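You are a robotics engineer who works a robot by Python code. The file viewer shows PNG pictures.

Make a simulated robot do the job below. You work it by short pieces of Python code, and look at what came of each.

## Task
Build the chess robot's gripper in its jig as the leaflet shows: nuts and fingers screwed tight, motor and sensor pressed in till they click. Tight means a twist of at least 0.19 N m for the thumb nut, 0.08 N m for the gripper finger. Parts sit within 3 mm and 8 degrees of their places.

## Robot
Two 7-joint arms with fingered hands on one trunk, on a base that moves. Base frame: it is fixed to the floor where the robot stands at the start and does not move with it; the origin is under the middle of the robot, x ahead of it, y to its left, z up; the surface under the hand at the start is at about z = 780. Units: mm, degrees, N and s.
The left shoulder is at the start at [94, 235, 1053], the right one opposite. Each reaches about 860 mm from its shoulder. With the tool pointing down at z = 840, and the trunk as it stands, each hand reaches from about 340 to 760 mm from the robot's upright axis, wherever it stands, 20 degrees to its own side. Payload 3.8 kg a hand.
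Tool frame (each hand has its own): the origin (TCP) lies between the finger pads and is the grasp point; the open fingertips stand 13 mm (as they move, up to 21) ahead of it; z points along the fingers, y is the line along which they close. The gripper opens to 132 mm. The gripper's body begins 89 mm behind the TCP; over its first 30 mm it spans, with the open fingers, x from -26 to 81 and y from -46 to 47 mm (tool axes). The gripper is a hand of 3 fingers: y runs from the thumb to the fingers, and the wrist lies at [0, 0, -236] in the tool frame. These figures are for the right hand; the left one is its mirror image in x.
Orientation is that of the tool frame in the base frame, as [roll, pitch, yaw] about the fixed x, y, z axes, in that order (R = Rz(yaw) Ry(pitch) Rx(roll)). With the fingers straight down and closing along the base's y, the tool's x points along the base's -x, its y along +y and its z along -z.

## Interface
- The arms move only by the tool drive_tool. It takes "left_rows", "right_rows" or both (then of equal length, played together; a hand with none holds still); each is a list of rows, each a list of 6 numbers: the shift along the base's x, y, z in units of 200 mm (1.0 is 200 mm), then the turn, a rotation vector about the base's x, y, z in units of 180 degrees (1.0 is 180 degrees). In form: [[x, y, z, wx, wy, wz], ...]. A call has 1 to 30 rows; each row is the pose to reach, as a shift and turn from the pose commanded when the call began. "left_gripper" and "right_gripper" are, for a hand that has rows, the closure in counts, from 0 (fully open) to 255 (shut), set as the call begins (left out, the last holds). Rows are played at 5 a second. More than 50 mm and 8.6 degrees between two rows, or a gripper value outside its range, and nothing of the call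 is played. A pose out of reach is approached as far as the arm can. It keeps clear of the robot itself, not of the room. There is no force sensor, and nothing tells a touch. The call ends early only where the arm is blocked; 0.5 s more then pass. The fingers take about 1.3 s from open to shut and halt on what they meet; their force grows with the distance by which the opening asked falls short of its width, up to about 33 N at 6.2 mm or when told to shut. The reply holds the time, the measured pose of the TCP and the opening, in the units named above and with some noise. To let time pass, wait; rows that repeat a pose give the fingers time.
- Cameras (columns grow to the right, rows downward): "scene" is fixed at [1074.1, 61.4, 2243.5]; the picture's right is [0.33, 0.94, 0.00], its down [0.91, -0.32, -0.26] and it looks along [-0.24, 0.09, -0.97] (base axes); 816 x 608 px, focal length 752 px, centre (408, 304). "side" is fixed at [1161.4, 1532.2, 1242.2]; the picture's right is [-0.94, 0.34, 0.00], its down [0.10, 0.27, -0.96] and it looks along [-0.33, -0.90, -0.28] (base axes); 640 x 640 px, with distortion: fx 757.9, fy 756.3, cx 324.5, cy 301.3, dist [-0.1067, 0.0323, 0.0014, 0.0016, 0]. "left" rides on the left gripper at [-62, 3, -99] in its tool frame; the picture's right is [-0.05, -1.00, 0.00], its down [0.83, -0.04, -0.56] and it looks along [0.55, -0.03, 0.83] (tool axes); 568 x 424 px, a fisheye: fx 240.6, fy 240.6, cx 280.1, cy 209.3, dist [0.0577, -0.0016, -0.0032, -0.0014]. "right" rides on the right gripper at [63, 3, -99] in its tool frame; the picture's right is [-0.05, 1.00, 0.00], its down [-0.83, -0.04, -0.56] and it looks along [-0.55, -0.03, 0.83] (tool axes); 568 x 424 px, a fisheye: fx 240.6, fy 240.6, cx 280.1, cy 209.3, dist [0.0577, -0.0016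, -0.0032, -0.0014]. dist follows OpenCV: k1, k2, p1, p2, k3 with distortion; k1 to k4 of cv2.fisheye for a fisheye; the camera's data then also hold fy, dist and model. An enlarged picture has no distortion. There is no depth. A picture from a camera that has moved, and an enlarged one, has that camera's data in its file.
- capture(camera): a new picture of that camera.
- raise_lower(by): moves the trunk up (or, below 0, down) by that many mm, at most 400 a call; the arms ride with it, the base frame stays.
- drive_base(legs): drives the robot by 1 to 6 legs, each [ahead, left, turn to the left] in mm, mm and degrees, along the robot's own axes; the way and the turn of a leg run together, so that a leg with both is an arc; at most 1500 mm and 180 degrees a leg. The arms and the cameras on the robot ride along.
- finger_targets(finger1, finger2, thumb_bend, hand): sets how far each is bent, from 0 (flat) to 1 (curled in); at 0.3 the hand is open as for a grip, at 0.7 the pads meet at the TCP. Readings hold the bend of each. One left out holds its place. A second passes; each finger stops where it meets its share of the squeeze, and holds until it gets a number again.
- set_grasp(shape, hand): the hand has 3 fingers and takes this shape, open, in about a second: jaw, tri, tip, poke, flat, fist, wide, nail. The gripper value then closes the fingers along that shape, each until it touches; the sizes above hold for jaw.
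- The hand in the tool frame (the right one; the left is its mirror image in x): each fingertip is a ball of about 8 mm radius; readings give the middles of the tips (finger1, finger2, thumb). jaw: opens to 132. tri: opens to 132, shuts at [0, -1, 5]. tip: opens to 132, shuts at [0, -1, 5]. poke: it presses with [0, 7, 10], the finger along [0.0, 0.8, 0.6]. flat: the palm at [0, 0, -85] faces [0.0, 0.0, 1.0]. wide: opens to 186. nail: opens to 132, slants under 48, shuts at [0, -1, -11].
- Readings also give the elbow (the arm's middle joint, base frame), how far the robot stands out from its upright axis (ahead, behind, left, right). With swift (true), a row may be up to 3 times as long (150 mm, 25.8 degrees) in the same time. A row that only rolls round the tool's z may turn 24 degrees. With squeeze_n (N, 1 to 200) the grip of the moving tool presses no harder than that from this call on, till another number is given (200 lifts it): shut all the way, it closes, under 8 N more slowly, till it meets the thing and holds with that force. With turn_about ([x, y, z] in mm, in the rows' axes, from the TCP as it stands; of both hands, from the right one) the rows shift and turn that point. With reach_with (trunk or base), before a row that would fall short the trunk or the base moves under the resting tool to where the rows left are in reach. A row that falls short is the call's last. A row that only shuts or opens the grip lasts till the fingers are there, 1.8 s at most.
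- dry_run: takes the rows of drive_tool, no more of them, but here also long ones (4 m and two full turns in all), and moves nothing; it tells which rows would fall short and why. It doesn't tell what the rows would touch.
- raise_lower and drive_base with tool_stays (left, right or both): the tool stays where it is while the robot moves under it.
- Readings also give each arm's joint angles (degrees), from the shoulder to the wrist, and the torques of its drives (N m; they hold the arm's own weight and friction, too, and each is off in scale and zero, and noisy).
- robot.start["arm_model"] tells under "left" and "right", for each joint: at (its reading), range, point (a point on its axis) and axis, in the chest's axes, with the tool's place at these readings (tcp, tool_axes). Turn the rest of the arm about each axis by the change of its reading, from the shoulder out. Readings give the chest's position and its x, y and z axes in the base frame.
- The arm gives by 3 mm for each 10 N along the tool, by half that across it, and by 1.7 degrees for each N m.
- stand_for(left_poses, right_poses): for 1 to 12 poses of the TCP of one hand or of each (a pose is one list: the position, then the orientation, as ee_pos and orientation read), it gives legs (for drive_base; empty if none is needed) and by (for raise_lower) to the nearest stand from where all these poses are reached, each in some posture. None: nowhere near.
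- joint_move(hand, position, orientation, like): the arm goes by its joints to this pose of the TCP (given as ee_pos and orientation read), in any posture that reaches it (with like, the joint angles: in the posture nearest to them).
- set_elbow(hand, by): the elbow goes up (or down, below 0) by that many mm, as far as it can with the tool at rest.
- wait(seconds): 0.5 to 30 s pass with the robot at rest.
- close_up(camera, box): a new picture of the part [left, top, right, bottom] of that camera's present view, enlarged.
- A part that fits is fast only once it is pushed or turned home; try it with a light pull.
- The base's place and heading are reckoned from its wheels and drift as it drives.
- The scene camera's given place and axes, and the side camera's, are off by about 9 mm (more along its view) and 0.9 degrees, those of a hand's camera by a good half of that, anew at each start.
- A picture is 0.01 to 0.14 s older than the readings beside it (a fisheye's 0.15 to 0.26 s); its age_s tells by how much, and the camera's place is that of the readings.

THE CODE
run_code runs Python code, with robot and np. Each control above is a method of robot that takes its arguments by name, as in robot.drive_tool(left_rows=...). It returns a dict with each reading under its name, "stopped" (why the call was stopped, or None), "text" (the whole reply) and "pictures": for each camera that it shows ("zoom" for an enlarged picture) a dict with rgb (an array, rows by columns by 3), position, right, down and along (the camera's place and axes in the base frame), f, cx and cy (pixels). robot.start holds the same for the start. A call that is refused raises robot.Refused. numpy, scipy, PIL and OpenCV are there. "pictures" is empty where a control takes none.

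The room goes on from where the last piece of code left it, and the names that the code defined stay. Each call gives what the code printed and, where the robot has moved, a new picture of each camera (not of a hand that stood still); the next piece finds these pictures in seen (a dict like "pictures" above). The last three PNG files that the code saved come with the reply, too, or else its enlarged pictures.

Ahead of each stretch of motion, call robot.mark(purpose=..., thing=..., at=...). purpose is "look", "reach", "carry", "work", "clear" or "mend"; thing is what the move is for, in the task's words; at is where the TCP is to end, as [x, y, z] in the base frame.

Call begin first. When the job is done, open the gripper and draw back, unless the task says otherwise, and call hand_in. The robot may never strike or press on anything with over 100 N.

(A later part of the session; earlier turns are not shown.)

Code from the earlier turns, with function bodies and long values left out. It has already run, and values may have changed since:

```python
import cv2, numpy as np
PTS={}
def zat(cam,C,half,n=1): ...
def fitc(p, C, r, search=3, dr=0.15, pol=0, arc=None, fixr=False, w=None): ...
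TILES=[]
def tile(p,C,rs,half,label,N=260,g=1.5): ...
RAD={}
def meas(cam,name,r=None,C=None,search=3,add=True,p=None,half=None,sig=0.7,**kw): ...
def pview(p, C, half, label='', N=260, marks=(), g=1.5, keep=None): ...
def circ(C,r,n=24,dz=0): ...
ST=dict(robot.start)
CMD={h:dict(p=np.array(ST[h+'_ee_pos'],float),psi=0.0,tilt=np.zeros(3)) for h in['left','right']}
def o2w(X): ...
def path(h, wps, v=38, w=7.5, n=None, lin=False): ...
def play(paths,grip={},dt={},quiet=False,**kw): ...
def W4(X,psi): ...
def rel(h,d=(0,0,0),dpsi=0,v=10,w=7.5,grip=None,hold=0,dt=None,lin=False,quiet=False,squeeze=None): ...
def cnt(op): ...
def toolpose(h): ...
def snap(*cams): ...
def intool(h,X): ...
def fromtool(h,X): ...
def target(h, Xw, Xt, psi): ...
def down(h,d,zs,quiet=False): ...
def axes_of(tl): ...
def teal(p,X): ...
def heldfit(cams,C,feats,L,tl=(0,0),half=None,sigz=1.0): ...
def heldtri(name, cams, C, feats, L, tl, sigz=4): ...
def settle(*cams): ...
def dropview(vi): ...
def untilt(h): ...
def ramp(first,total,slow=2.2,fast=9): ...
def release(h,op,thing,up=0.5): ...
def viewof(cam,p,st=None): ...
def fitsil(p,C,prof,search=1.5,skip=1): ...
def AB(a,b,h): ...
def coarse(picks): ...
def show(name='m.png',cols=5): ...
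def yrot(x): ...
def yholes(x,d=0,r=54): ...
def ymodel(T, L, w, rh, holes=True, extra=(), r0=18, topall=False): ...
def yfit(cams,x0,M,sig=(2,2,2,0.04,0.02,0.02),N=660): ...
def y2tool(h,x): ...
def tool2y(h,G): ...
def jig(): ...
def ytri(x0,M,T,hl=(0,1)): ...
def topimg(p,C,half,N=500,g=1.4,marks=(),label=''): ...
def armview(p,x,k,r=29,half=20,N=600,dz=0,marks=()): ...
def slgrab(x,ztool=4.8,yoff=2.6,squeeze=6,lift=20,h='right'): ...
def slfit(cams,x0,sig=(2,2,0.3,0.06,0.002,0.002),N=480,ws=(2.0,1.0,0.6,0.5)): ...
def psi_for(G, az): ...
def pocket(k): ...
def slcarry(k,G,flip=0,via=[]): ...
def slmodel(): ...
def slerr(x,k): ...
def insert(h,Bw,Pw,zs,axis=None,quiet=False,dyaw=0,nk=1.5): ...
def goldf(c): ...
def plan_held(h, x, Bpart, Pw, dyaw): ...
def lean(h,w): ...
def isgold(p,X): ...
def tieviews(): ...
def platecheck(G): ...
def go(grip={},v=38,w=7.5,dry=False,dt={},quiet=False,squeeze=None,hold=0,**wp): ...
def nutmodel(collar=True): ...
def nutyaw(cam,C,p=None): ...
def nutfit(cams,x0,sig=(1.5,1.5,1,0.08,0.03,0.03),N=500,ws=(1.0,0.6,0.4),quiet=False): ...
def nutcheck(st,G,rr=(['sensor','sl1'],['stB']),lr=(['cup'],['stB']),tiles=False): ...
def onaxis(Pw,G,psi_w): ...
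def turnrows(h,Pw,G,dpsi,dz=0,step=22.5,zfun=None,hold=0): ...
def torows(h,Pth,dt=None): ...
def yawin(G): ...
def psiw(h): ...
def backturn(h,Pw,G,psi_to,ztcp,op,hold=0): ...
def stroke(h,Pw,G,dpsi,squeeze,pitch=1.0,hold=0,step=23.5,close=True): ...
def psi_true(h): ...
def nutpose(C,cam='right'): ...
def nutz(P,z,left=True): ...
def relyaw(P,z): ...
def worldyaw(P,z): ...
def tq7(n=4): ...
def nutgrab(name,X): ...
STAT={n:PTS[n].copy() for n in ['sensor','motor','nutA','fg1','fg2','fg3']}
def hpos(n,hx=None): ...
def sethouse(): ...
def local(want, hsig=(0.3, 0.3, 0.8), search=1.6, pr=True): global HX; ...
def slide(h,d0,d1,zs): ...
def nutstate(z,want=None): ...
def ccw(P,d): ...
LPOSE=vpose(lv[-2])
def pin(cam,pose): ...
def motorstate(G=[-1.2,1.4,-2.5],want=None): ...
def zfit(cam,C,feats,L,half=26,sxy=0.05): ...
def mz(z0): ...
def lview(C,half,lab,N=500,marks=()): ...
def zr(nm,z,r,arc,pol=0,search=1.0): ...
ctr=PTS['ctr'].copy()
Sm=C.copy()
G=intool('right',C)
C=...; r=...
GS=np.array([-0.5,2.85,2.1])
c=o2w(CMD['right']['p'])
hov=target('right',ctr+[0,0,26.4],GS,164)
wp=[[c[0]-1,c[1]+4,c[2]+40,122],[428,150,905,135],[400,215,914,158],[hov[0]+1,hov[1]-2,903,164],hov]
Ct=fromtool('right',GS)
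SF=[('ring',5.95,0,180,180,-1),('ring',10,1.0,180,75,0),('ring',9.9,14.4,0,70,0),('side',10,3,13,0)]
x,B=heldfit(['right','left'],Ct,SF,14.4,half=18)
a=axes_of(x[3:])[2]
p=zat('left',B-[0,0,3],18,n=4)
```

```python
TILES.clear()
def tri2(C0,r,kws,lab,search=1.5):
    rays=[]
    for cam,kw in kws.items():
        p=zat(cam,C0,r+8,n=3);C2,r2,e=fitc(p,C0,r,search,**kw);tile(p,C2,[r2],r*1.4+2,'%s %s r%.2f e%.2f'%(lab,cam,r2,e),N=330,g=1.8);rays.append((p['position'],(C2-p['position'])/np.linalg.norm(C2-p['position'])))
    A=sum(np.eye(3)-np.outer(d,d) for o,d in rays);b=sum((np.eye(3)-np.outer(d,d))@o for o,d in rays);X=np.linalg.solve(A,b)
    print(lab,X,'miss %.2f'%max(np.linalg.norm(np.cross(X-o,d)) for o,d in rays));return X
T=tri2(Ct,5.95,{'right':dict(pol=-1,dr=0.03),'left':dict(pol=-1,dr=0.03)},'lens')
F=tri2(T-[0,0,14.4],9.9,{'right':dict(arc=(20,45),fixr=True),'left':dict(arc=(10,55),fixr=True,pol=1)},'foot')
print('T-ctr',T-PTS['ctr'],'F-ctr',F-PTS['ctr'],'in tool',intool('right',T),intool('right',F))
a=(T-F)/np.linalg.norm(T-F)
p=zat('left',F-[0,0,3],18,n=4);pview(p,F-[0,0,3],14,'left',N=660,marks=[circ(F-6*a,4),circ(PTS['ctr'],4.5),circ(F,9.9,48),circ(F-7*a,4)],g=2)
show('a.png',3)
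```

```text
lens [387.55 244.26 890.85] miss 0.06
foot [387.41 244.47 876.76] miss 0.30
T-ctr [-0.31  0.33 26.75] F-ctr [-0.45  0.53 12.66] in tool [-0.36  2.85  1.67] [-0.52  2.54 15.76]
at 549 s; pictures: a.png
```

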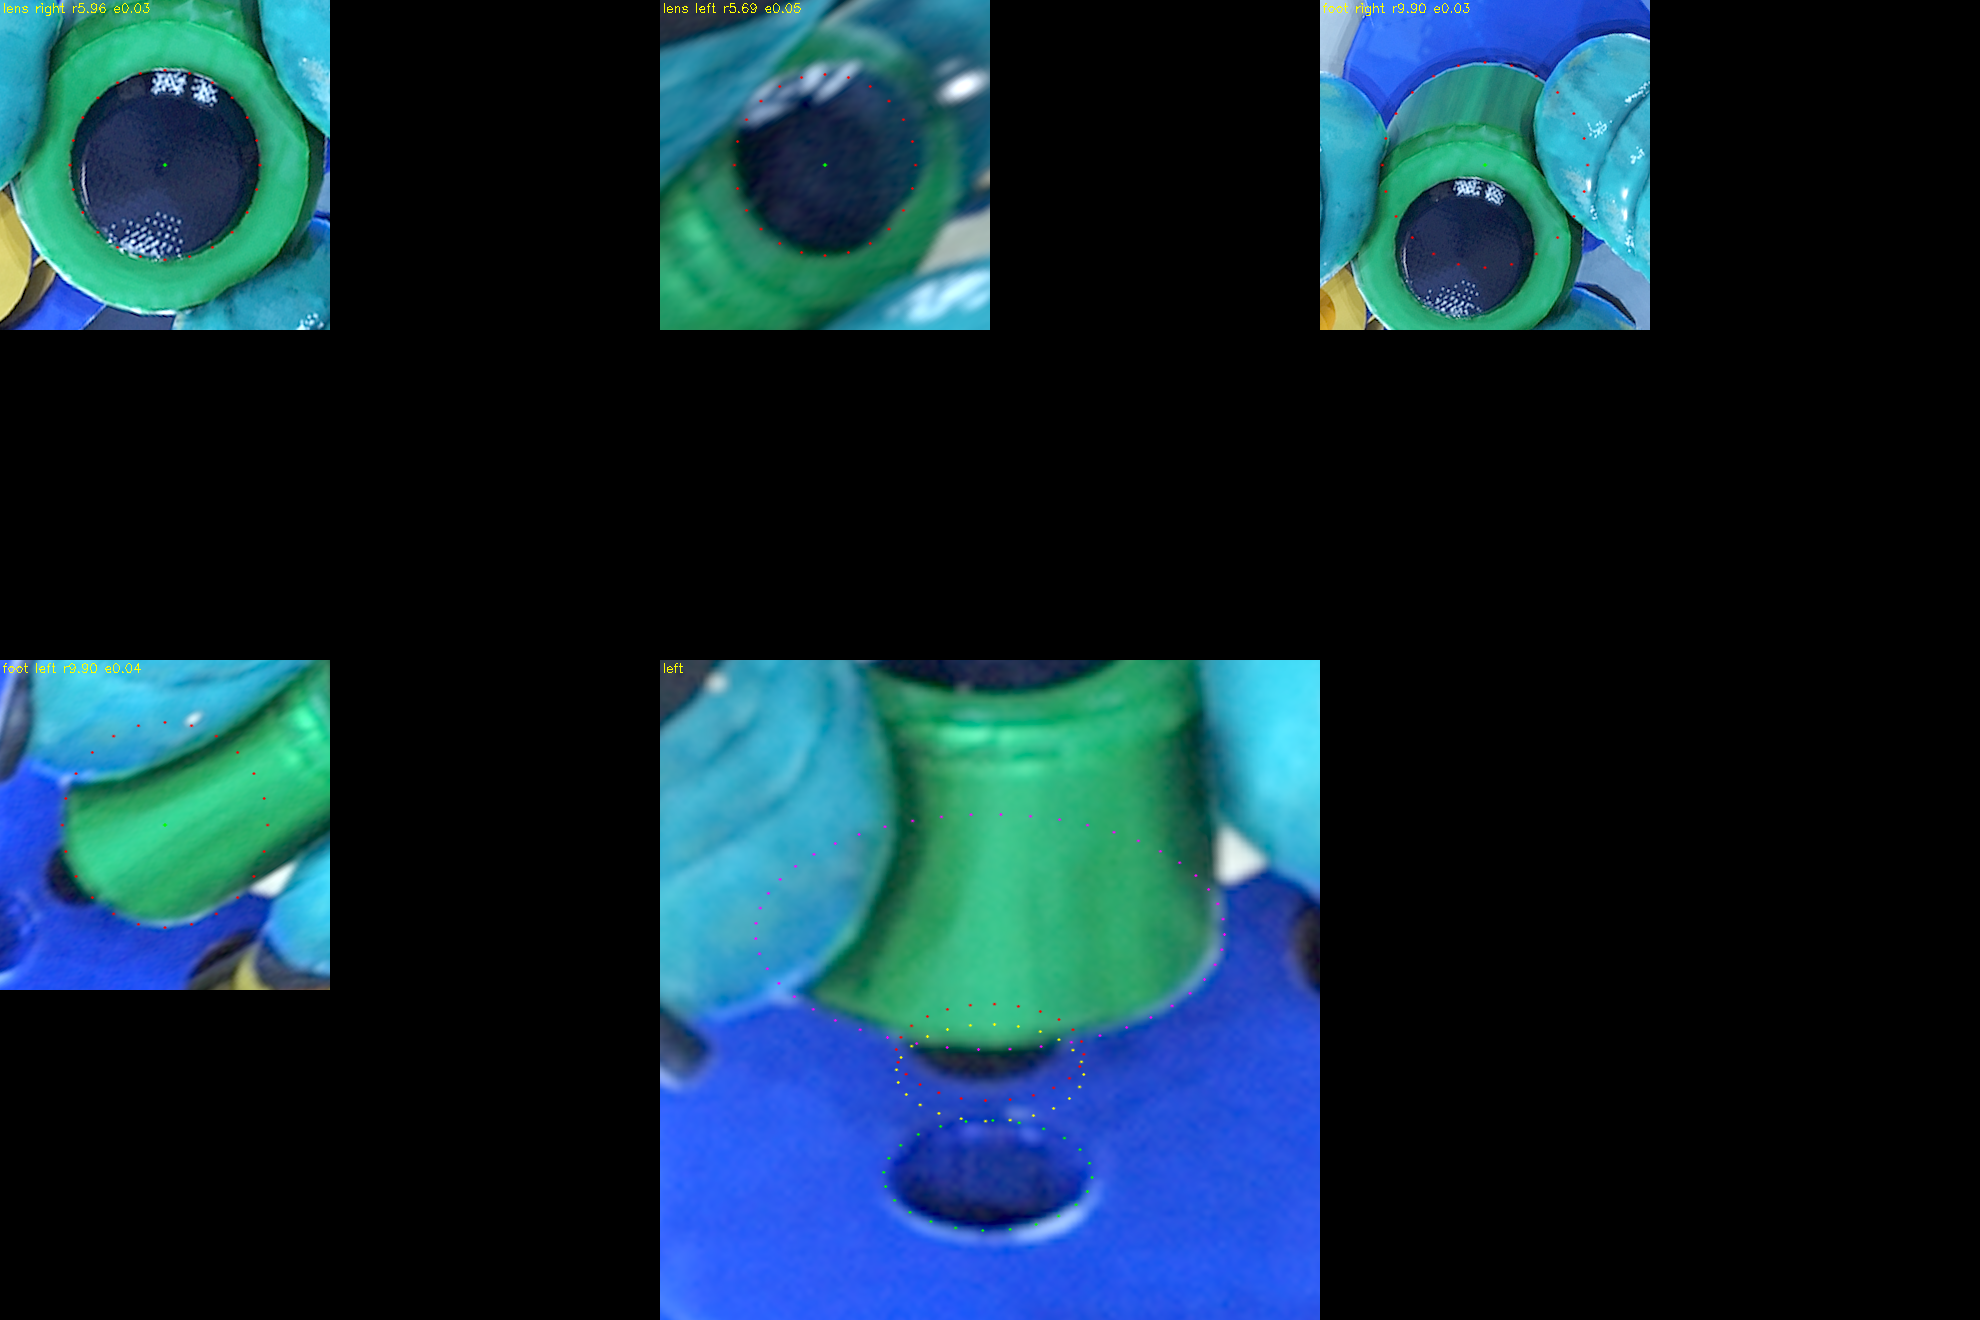

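```python
down('right',[0.25,-0.43],[1.5,4,6.3,8,9.3,10.3,10.3])
def sens(G=(-0.36,2.85,1.67)):
    snap('right','left');n0=len(TILES)
    local({'right':['nB','nC','sl0','pinseat'],'left':['nB','nC','sl0']},search=1.6);del TILES[n0:]
    T=tri2(fromtool('right',G),5.95,{'right':dict(pol=-1,dr=0.03),'left':dict(pol=-1,dr=0.03)},'lens')
    F=tri2(T-[0,0,14.2],9.9,{'right':dict(arc=(20,45),fixr=True),'left':dict(arc=(10,55),fixr=True,pol=1)},'foot')
    print('T-ctr',T-PTS['ctr'],'F-ctr',F-PTS['ctr'],'in tool',intool('right',T),intool('right',F),'arm err',toolpose('right')[0]-o2w(CMD['right']['p']))
    p=zat('left',F+[0,0,3],20,n=4);pview(p,PTS['ctr']+[0,0,7],22,'left',N=500,marks=[circ(PTS['ctr'],10,48)],g=2);return T,F
TILES.clear();T,F=sens();show('a.png',4)
```

```text
right tcp [388.84 244.36 883.3 ] psi 165.90 err [-0.44 -1.91  1.  ] tilt [-0.24 -0.56] open 11.8
   q [111.1, 56.1, -61.8, 121.9, 98.6, -98.0, -112.4] tq [13.41, 4.03, 5.09, -0.1, 0.06, -0.03, -0.15] tips [[11.3, 12.6, 5.0], [-11.6, 13.5, 4.0], [-0.3, -13.7, 3.8]] elbow [591.2, 42.0, 1071.3]
housing [-0.04 -0.24 -0.84] off: [] median 0.11
lens [387.14 243.23 881.17] miss 0.60
foot [387.85 243.62 867.44] miss 0.23
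T-ctr [-0.77 -0.6  17.07] F-ctr [-0.07 -0.21  3.34] in tool [-0.9   3.19  1.75] [-0.29  2.47 15.48] arm err [-0.44 -0.19  0.59]
at 551 s; pictures: scene, right, side, a.png
```

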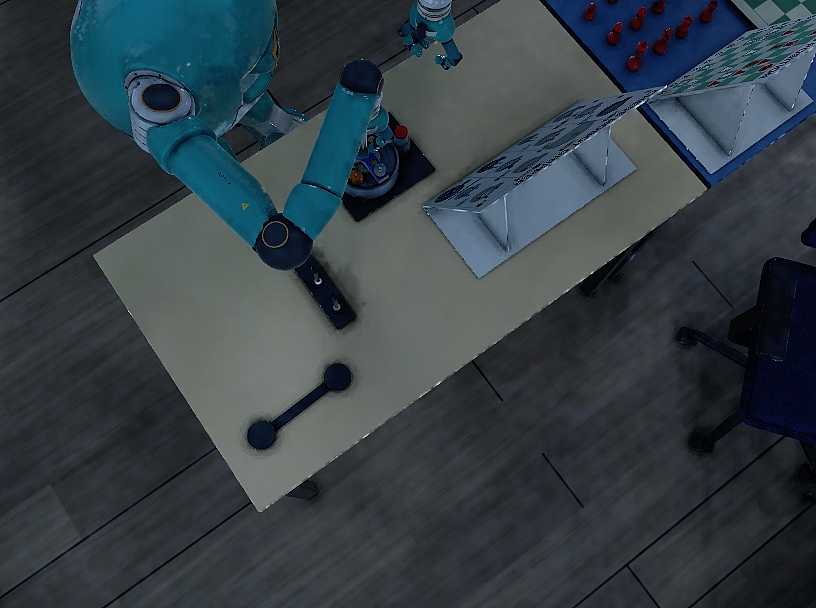

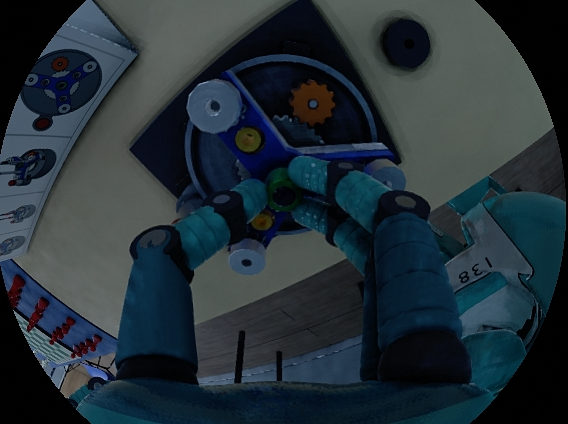

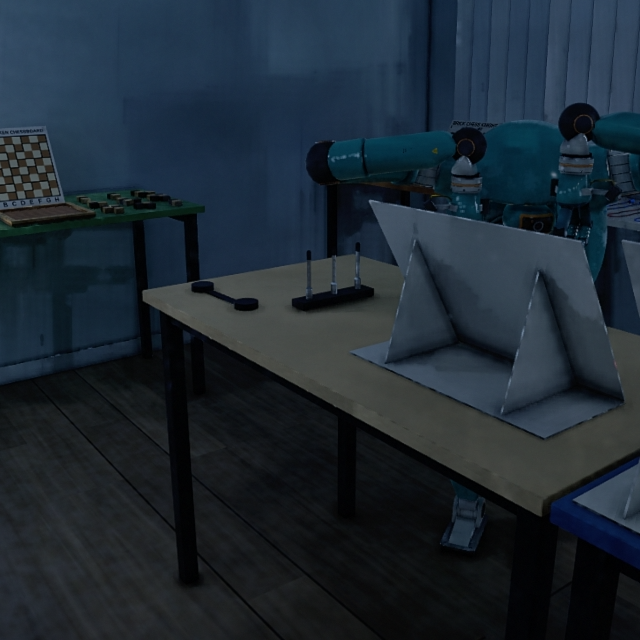

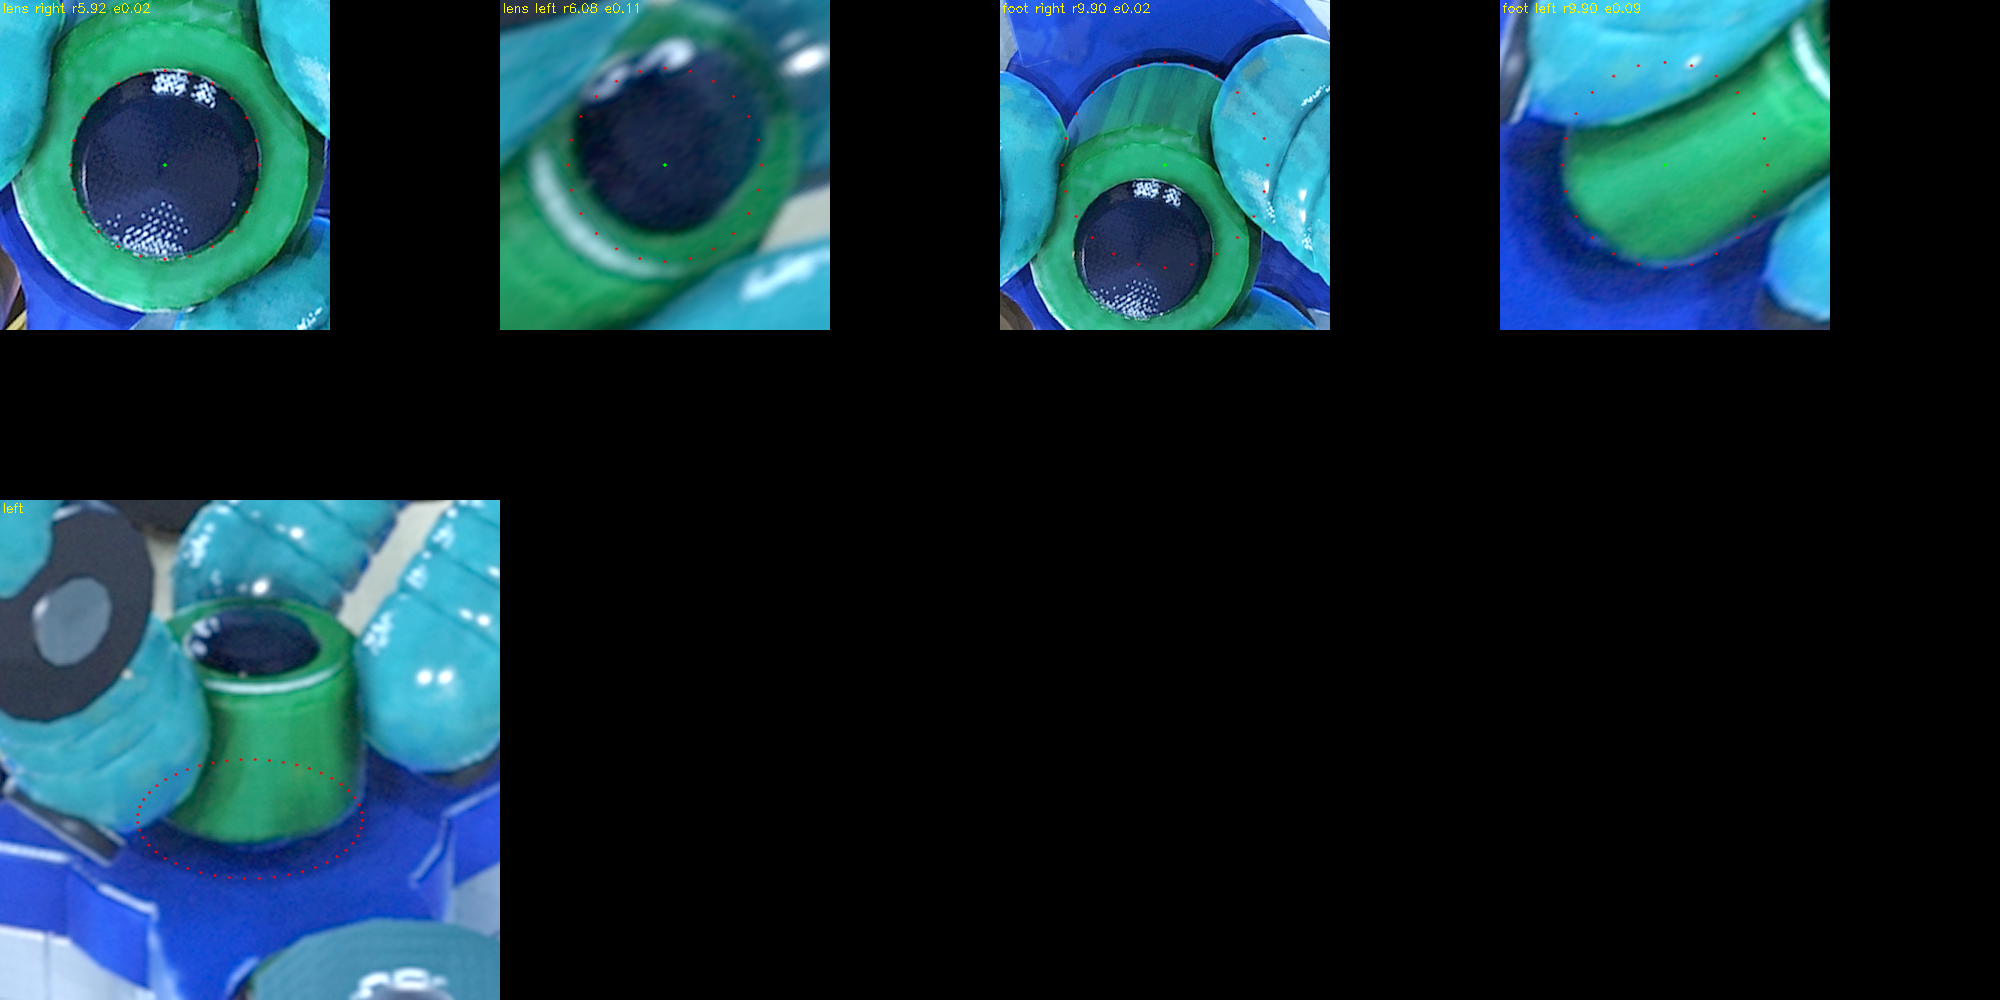

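```python
robot.mark(purpose='work',thing='sensor',at=[float(ctr[0]+1),float(ctr[1]+2.5),879.5])
c=CMD['right']['p'].copy()
play({'right':np.array([[*(c-[0,0,z]),CMD['right']['psi']] for z in [0,0.5,1.5,3,4.5,6,7.5,8.5,8.5,8.5]])},{'right':255},squeeze_n=26)
TILES.clear();T,F=sens((-0.4,2.9,1.4));show('a.png',4)
```

```text
right tcp [389.14 247.16 878.2 ] psi 165.90 err [-0.24  0.89  4.4 ] tilt [-0.22 -0.46] open 11.8
   q [110.6, 56.0, -62.0, 121.8, 98.0, -97.7, -112.5] tq [10.03, 2.92, 2.66, -0.29, -0.04, 0.23, -0.15] tips [[12.3, 12.0, 4.3], [-12.5, 13.5, 4.3], [0.0, -11.4, 3.4]] elbow [593.6, 40.6, 1070.9]
housing [ 0.01 -0.23 -0.85] off: [] median 0.12
lens [387.34 244.03 877.46] miss 0.11
foot [387.7  243.77 864.19] miss 0.38
T-ctr [-0.63  0.2  13.36] F-ctr [-0.27 -0.07  0.09] in tool [-0.97  3.09  0.85] [-0.51  3.12 14.11] arm err [-0.22  0.48  4.47]
at 553 s; pictures: scene, right, side, a.png
```

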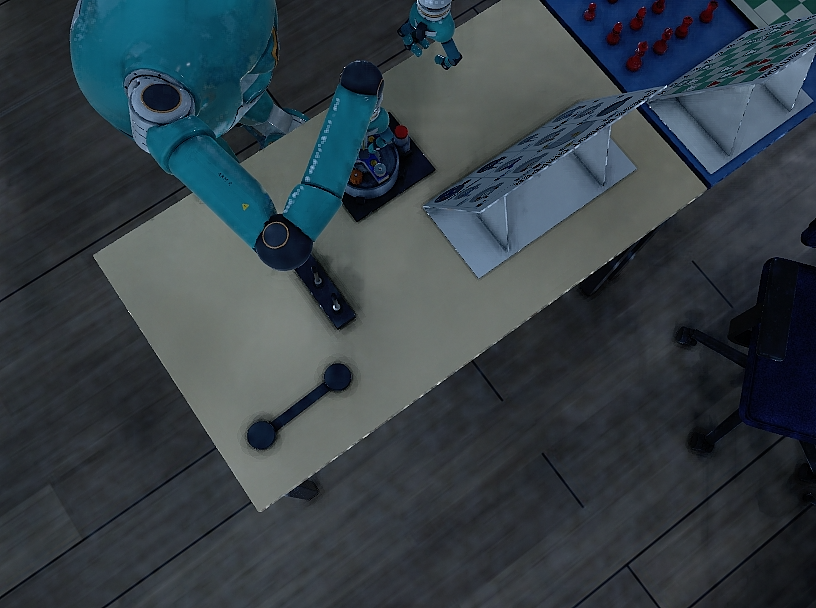

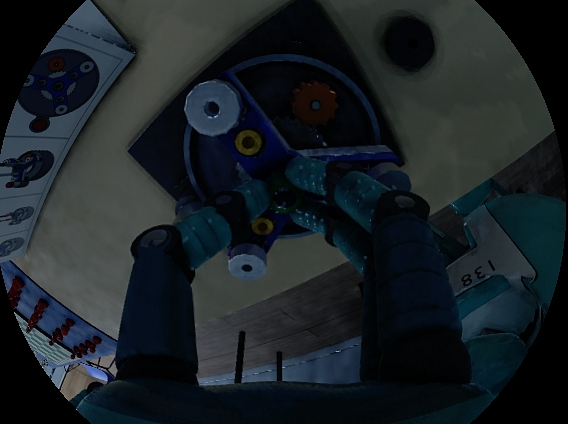

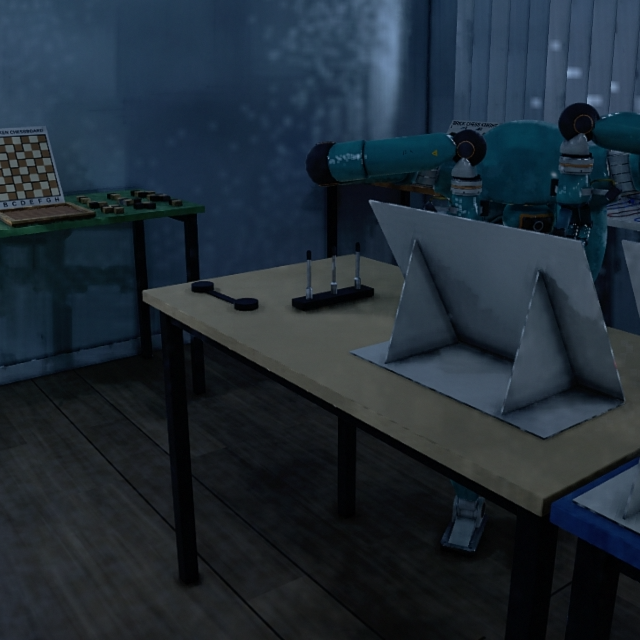

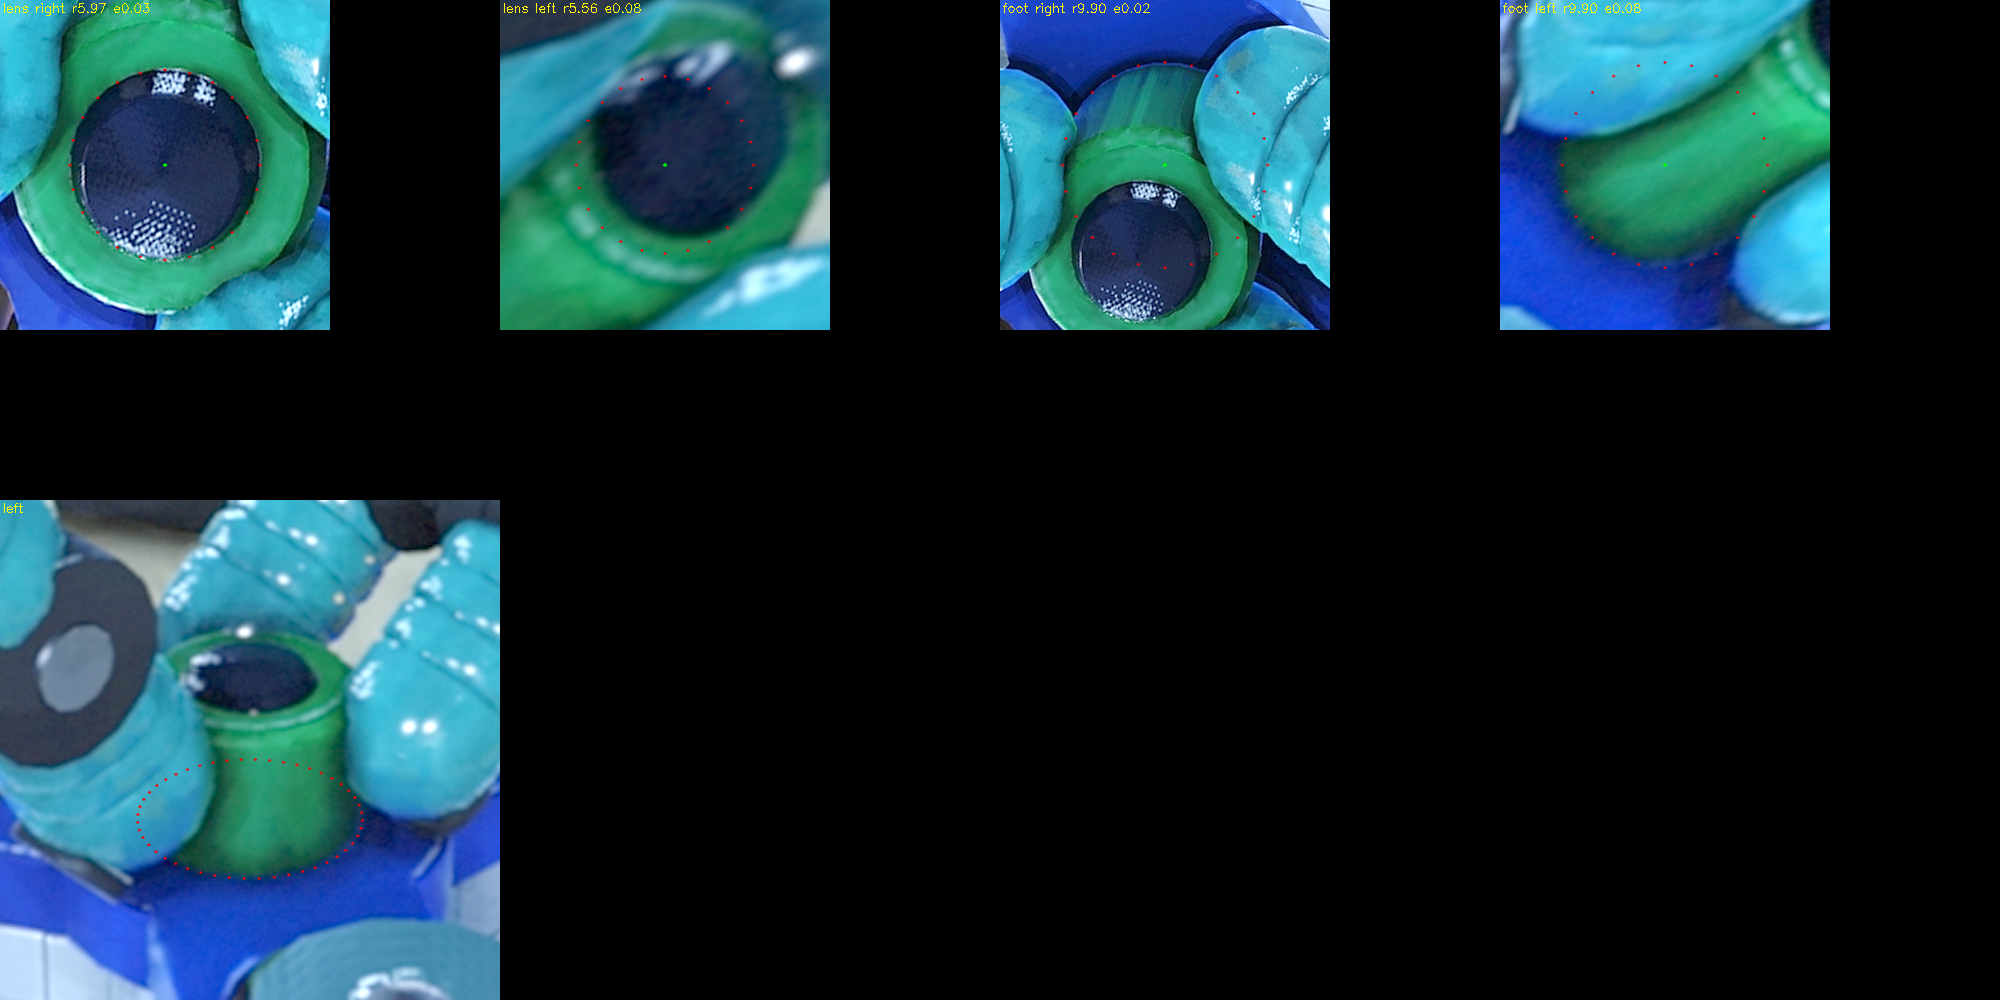

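```python
c=CMD['right']['p'].copy()
play({'right':np.array([[*(c+[0,0,z]),CMD['right']['psi']] for z in [2,4.5,6,7,7,7]])})
TILES.clear();T,F=sens((-0.5,2.9,1.4));show('a.png',4)
```

```text
right tcp [388.75 247.57 879.9 ] psi 165.90 err [-0.64  1.29 -0.9 ] tilt [-0.27 -0.65] open 11.5
   q [110.8, 55.9, -61.9, 121.8, 98.2, -98.0, -112.3] tq [15.32, 3.53, 7.09, 0.29, 0.4, 0.27, -0.13] tips [[12.3, 12.0, 4.3], [-11.7, 12.7, 5.2], [0.2, -13.3, 2.8]] elbow [590.5, 40.6, 1072.1]
housing [ 0.   -0.27 -0.82] off: [] median 0.08
lens [387.79 243.93 878.14] miss 0.01
foot [388.51 243.99 864.92] miss 0.28
T-ctr [-0.17  0.13 14.04] F-ctr [0.55 0.2  0.82] in tool [-0.49  2.89  1.15] [ 0.23  2.46 14.37] arm err [-0.28  0.33 -1.55]
at 554 s; pictures: scene, side, a.png
```

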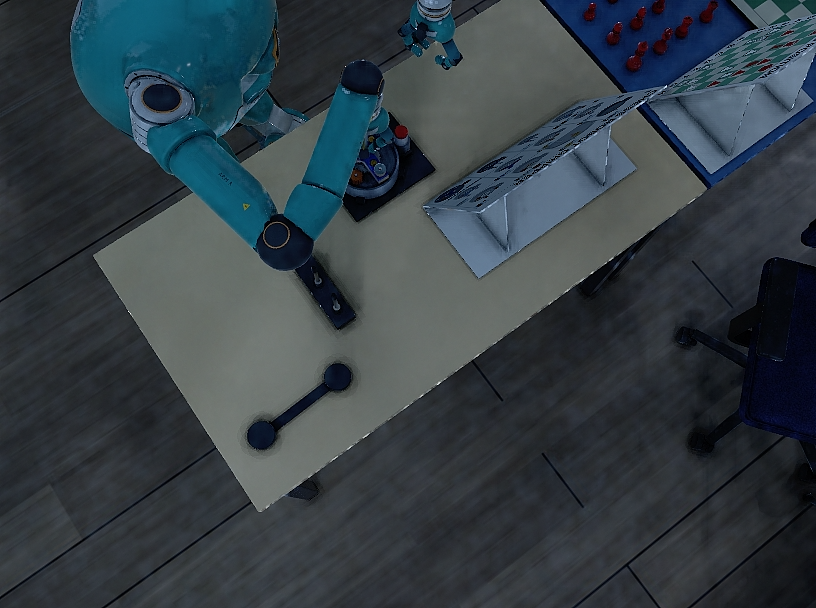

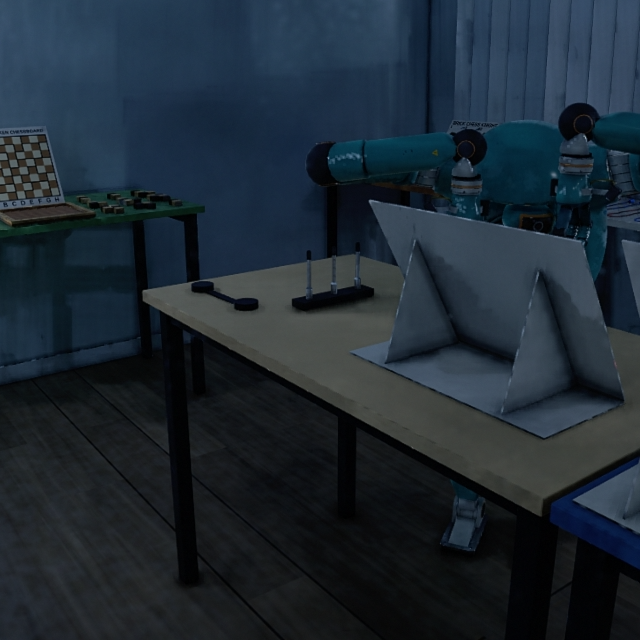

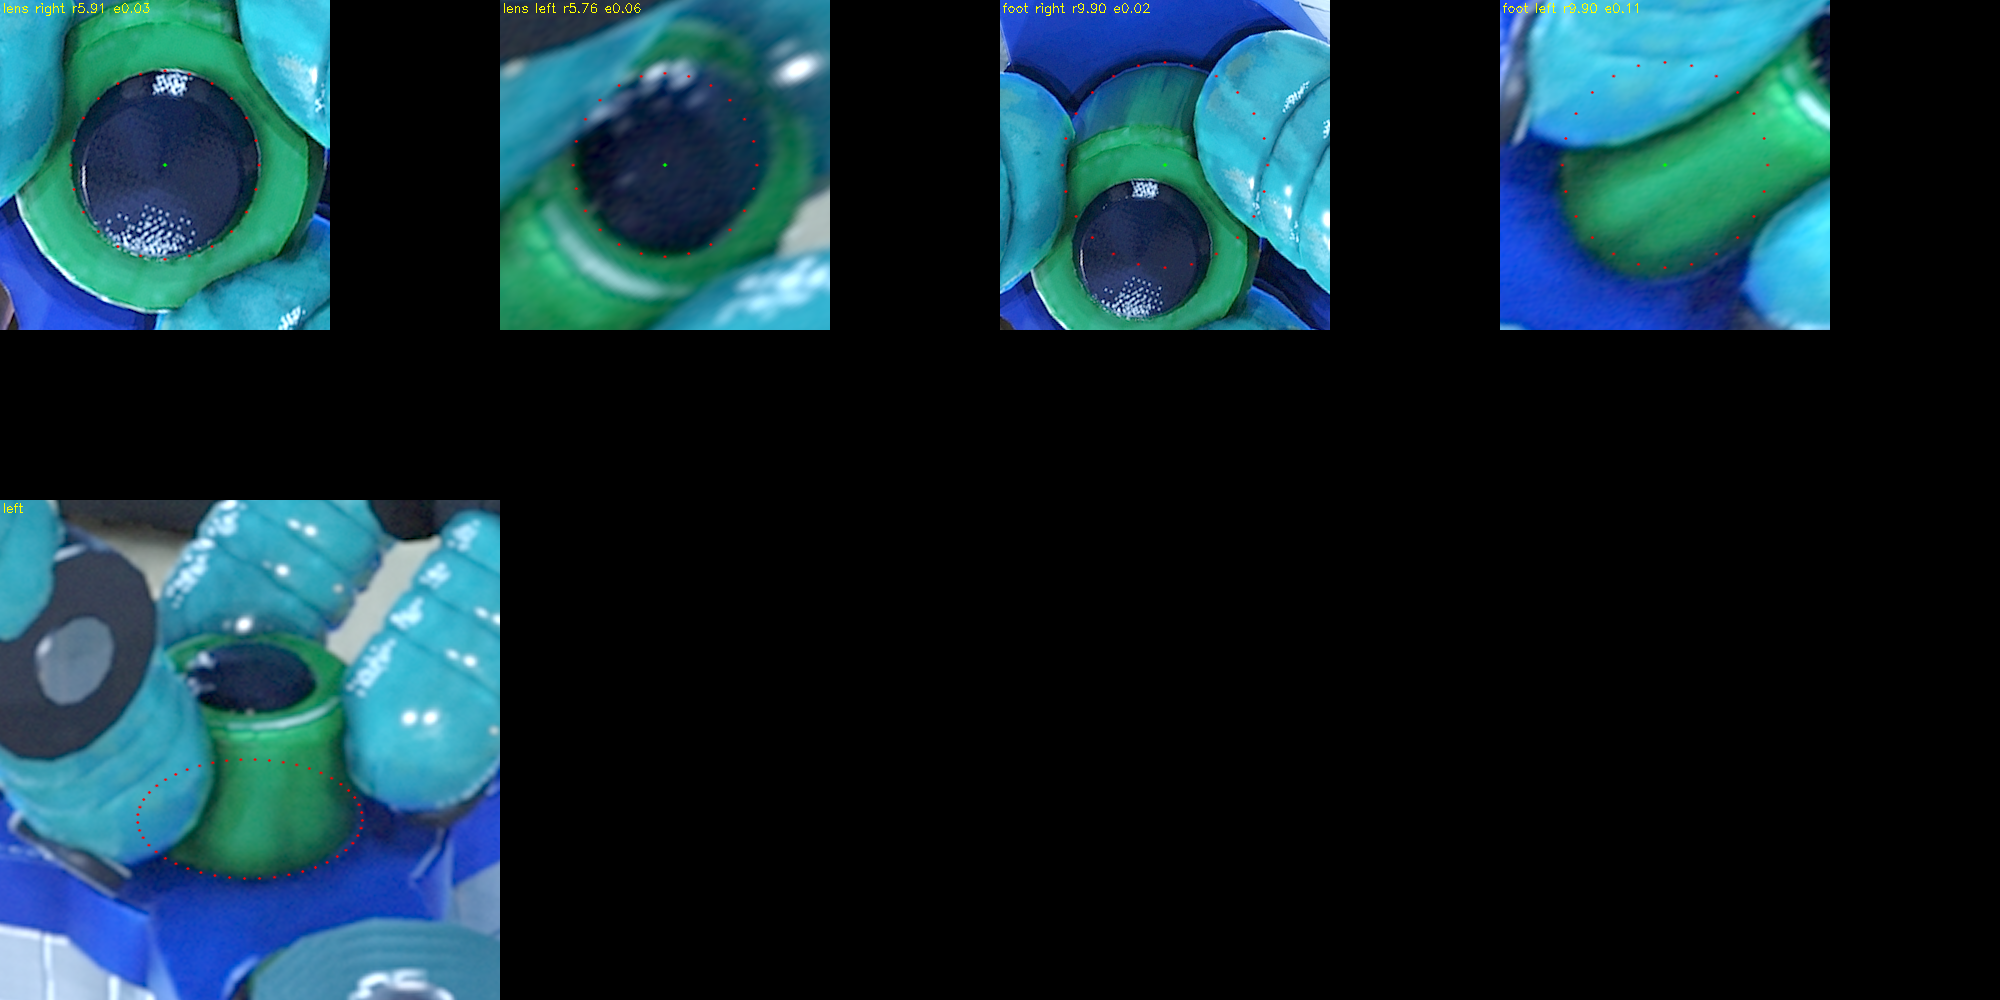

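```python
print(ST['left_fingertips'],ST['trunk travel left (down, up)'])
print([ (j['range']) for j in robot.start['arm_model']['right']['joints']] if 'joints' in robot.start['arm_model']['right'] else robot.start['arm_model']['right'])
c=o2w(CMD['right']['p']);ps=psiw('right')
def dr(wp):
    p=path('right',[W4(q[:3],q[3]) for q in wp],38,8.3);n=len(p);k=max(1,int(np.ceil(n/30)));r=robot.dry_run(right_rows=torows('right',p[(n-1)%k::k]));print(n,r['text'][:900]);print()
f1=STAT['fg1']
dr([[c[0],c[1],915,ps],[480,130,935,150],[f1[0],f1[1],925,140],[f1[0],f1[1],898,140]])
for n in ['sl1','sl2','sl0']:
    b=PTS[n];print(n,b)
    dr([[c[0],c[1],915,ps],[480,130,1000,170],[b[0],b[1],1000,205],[b[0],b[1],968,210],[b[0],b[1],968,50],[b[0],b[1],968,-105]])
```

```text
[[-12.2, 19.9, -10.3], [11.7, 20.5, -11.1], [0.8, -21.6, -12.0]] [-349.0, 132.0]
{'at': [128.38, 61.07, -44.89, 116.43, 125.24, -115.17, 6.94], 'range': [[-66.0, 170.0], [-23.0, 147.0], [-147.0, 147.0], [2.0, 144.0], [-164.0, 164.0], [-115.0, 115.0], [-172.0, 172.0]], 'point': [[20.0, -173.9, 0.0], [36.0, -233.1, 31.6], [90.6, -284.4, 92.8], [216.5, -382.1, 255.3], [201.9, -300.8, 311.2], [140.8, -119.0, 375.7], [167.5, -119.0, 327.7]], 'axis': [[0.0, -0.9553, 0.2955], [0.6209, -0.2316, -0.7489], [0.565, -0.5299, 0.6324], [-0.8231, -0.4145, 0.3882], [-0.302, 0.8984, 0.3188], [0.8677, 0.1206, 0.4823], [0.4859, 0.0001, -0.874]], 'slides': [False, False, False, False, False, False, False], 'tcp': [255.7, -119.0, 169.2], 'tool_axes': [[-0.874, 0.0002, -0.4859], [0.0001, 1.0, 0.0002], [0.4859, 0.0001, -0.874]]}
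11 every row is in reach
right fingertips at the last pose, as now bent (base frame): [[528.0, 37.0, 894.0], [508.0, 51.0, 893.0], [534.0, 64.0, 895.0]]

sl1 [366.66 264.88 866.09]
52 every row is in reach
right fingertips at the last pose, as now bent (base frame): [[363.0, 267.0, 964.0], [359.0, 243.0, 963.0], [336.0, 261.0, 965.0]]

sl2 [380.77 214.29 866.14]
52 every row is in reach
right fingertips at the last pose, as now bent (base frame): [[379.0, 217.0, 964.0], [374.0, 193.0, 963.0], [352.0, 211.0, 965.0]]

sl0 [417.64 252.31 866.18]
52 every row is in reach
right fingertips at the last pose, as now bent (base frame): [[414.0, 256.0, 964.0], [410.0, 232.0, 963.0], [387.0, 250.0, 965.0]]
at 554 s; pictures: scene, side
```

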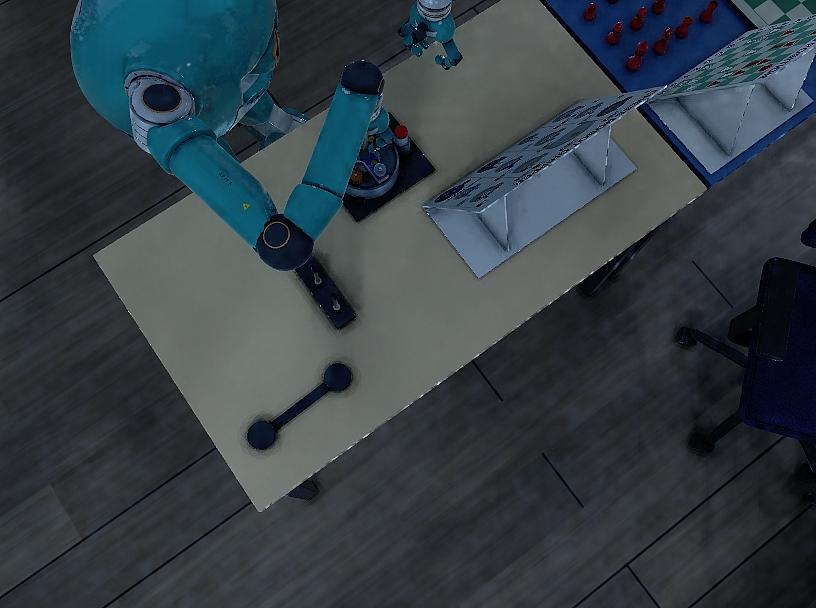

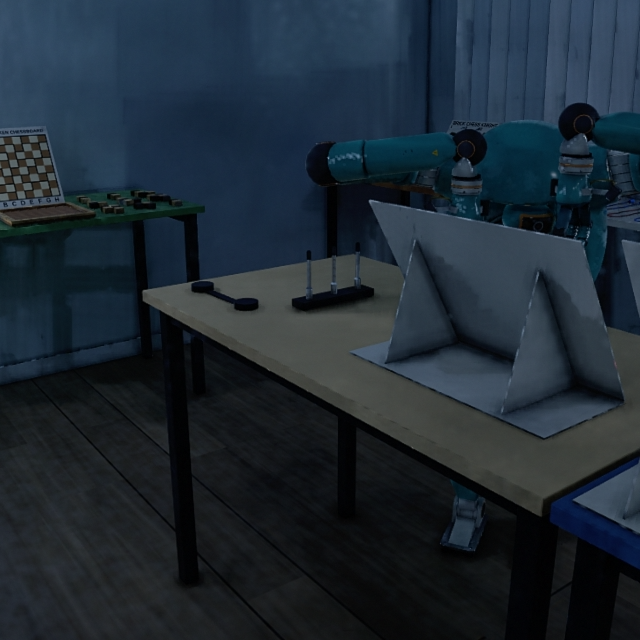

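```python
robot.mark(purpose='clear',thing='sensor',at=[float(c[0]),float(c[1]),910.])
rel('right',[0,0,0.3],grip=cnt(26),hold=1,quiet=True)
GF=np.array([5.4,-0.5]);c=o2w(CMD['right']['p']);pp=140
hov=target('right',f1+[0,0,21],[*GF,0],pp)
wp=[[c[0],c[1],c[2]+20,ps],[c[0]+22,c[1]-25,925,ps-4],[490,112,942,148],[hov[0]-4,hov[1]+5,932,pp],hov]
robot.mark(purpose='reach',thing='gripper finger',at=[float(hov[0]),float(hov[1]),898.5])
go(right=wp,grip={'right':cnt(24)},w=8.3,v=32,hold=4)
snap('right','left','scene');TILES.clear()
p=zat('right',f1-[0,0,10],30,n=3);pview(p,f1-[0,0,8],18,'tip',N=660,marks=[circ(f1,4.8),circ(f1,4.8,dz=-20)],g=2)
p=zat('right',f1-[0,0,90],30,n=3);pview(p,f1-[0,0,90],22,'collar',N=660,marks=[circ(f1,6.75,dz=-80),circ(f1,6.75,dz=-103)],g=2)
pin('left',LPOSE);p=zat('left',f1-[0,0,50],60,n=3);pview(p,f1-[0,0,50],66,'left',N=660,marks=[circ(f1,4.8,8),circ(f1,6.75,8,dz=-80),circ(f1,6.75,8,dz=-103)],g=2)
show('a.png',3)
```

```text
right tcp [532.68  57.7  920.4 ] psi 141.90 err [ 0.47 -0.44 -0.76] tilt [-0.51 -0.49] open 23.3
   q [96.5, 108.8, -50.0, 134.8, 113.3, -90.7, -125.6] tq [6.24, 5.43, 4.29, -1.68, 0.09, -0.05, -0.16] tips [[11.1, 19.5, 5.3], [-12.2, 19.4, 4.8], [-0.2, -20.9, 3.9]] elbow [579.0, -230.9, 1144.2]
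at 559 s; pictures: scene, right, side, a.png
```

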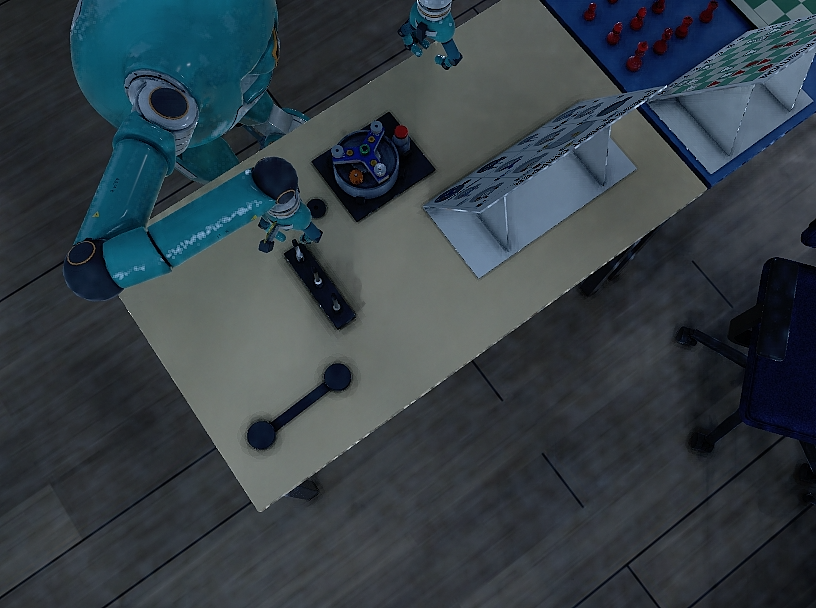

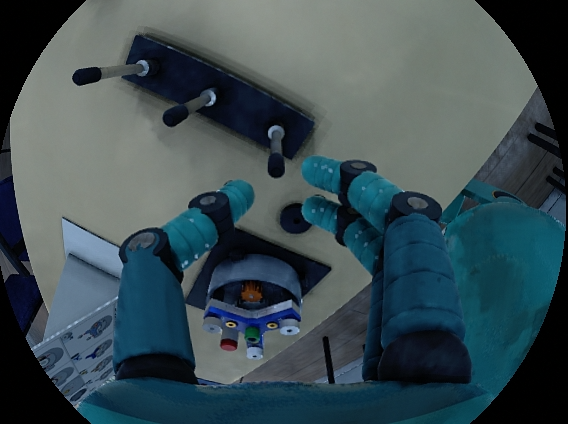

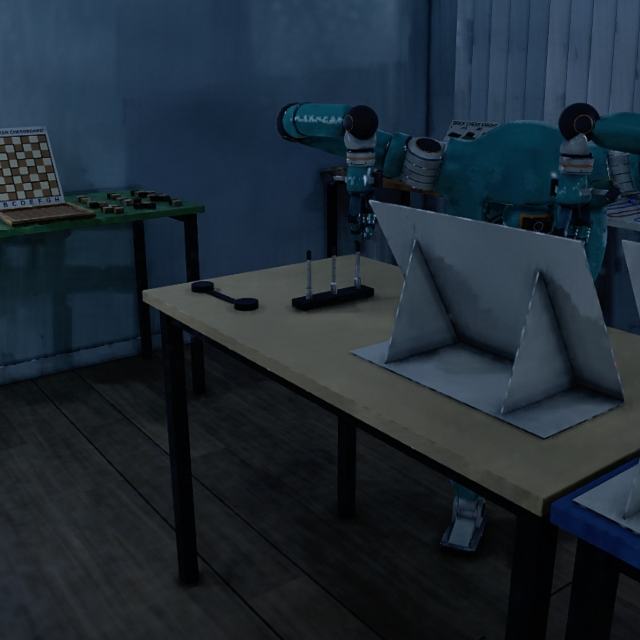

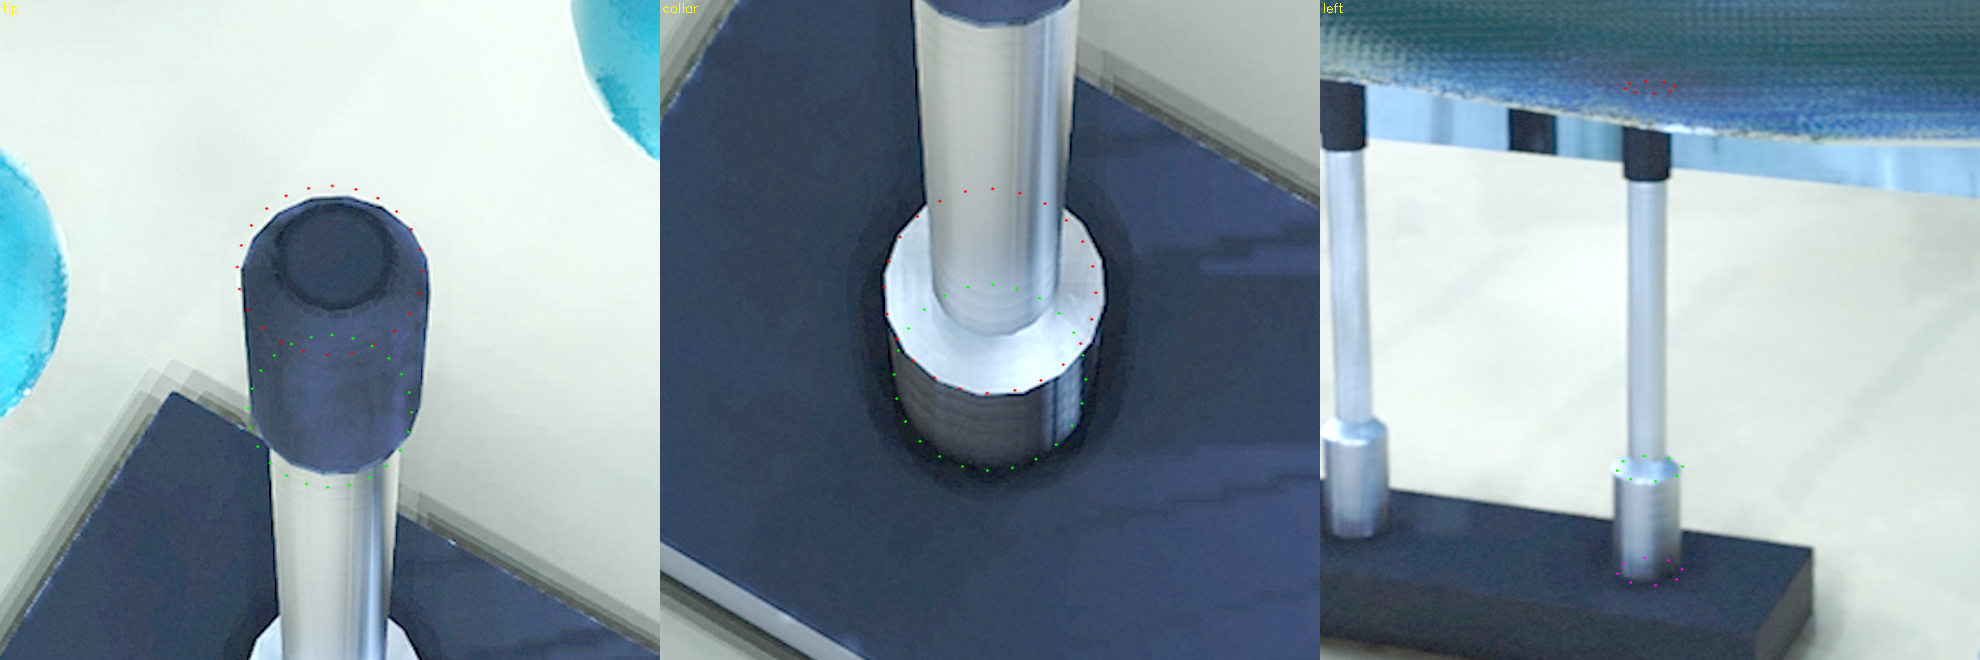

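```python
TILES.clear()
local({'right':['nA','nC','sl0','sl2'],'left':['nA','nB','nC','sl0','sl2']},search=2.5,hsig=(0.1,0.1,0.2))
n0=len(TILES)
E1=tri2(f1-[0,0,19],4.8,{'right':dict(arc=(0,70),dr=0.05,pol=-1),'left':dict(arc=(0,60),fixr=True,pol=-1)},'tip low',search=2)
E2=tri2(f1-[0,0,80.5],7,{'right':dict(arc=(0,125),dr=0.05,pol=1),'left':dict(arc=(0,70),fixr=True)},'collar rim',search=1.5)
E3=tri2(f1-[0,0,103],7,{'right':dict(arc=(0,70),fixr=True,pol=1),'left':dict(arc=(0,70),fixr=True,pol=1)},'collar foot',search=1.5)
show('a.png',6)
```

```text
housing [-0.01 -0.27 -0.84] off: [] median 0.09
tip low [537.65  55.15 881.6 ] miss 0.03
collar rim [537.6   54.88 819.86] miss 0.23
collar foot [536.82  54.71 798.07] miss 0.91
at 559 s; pictures: a.png
```

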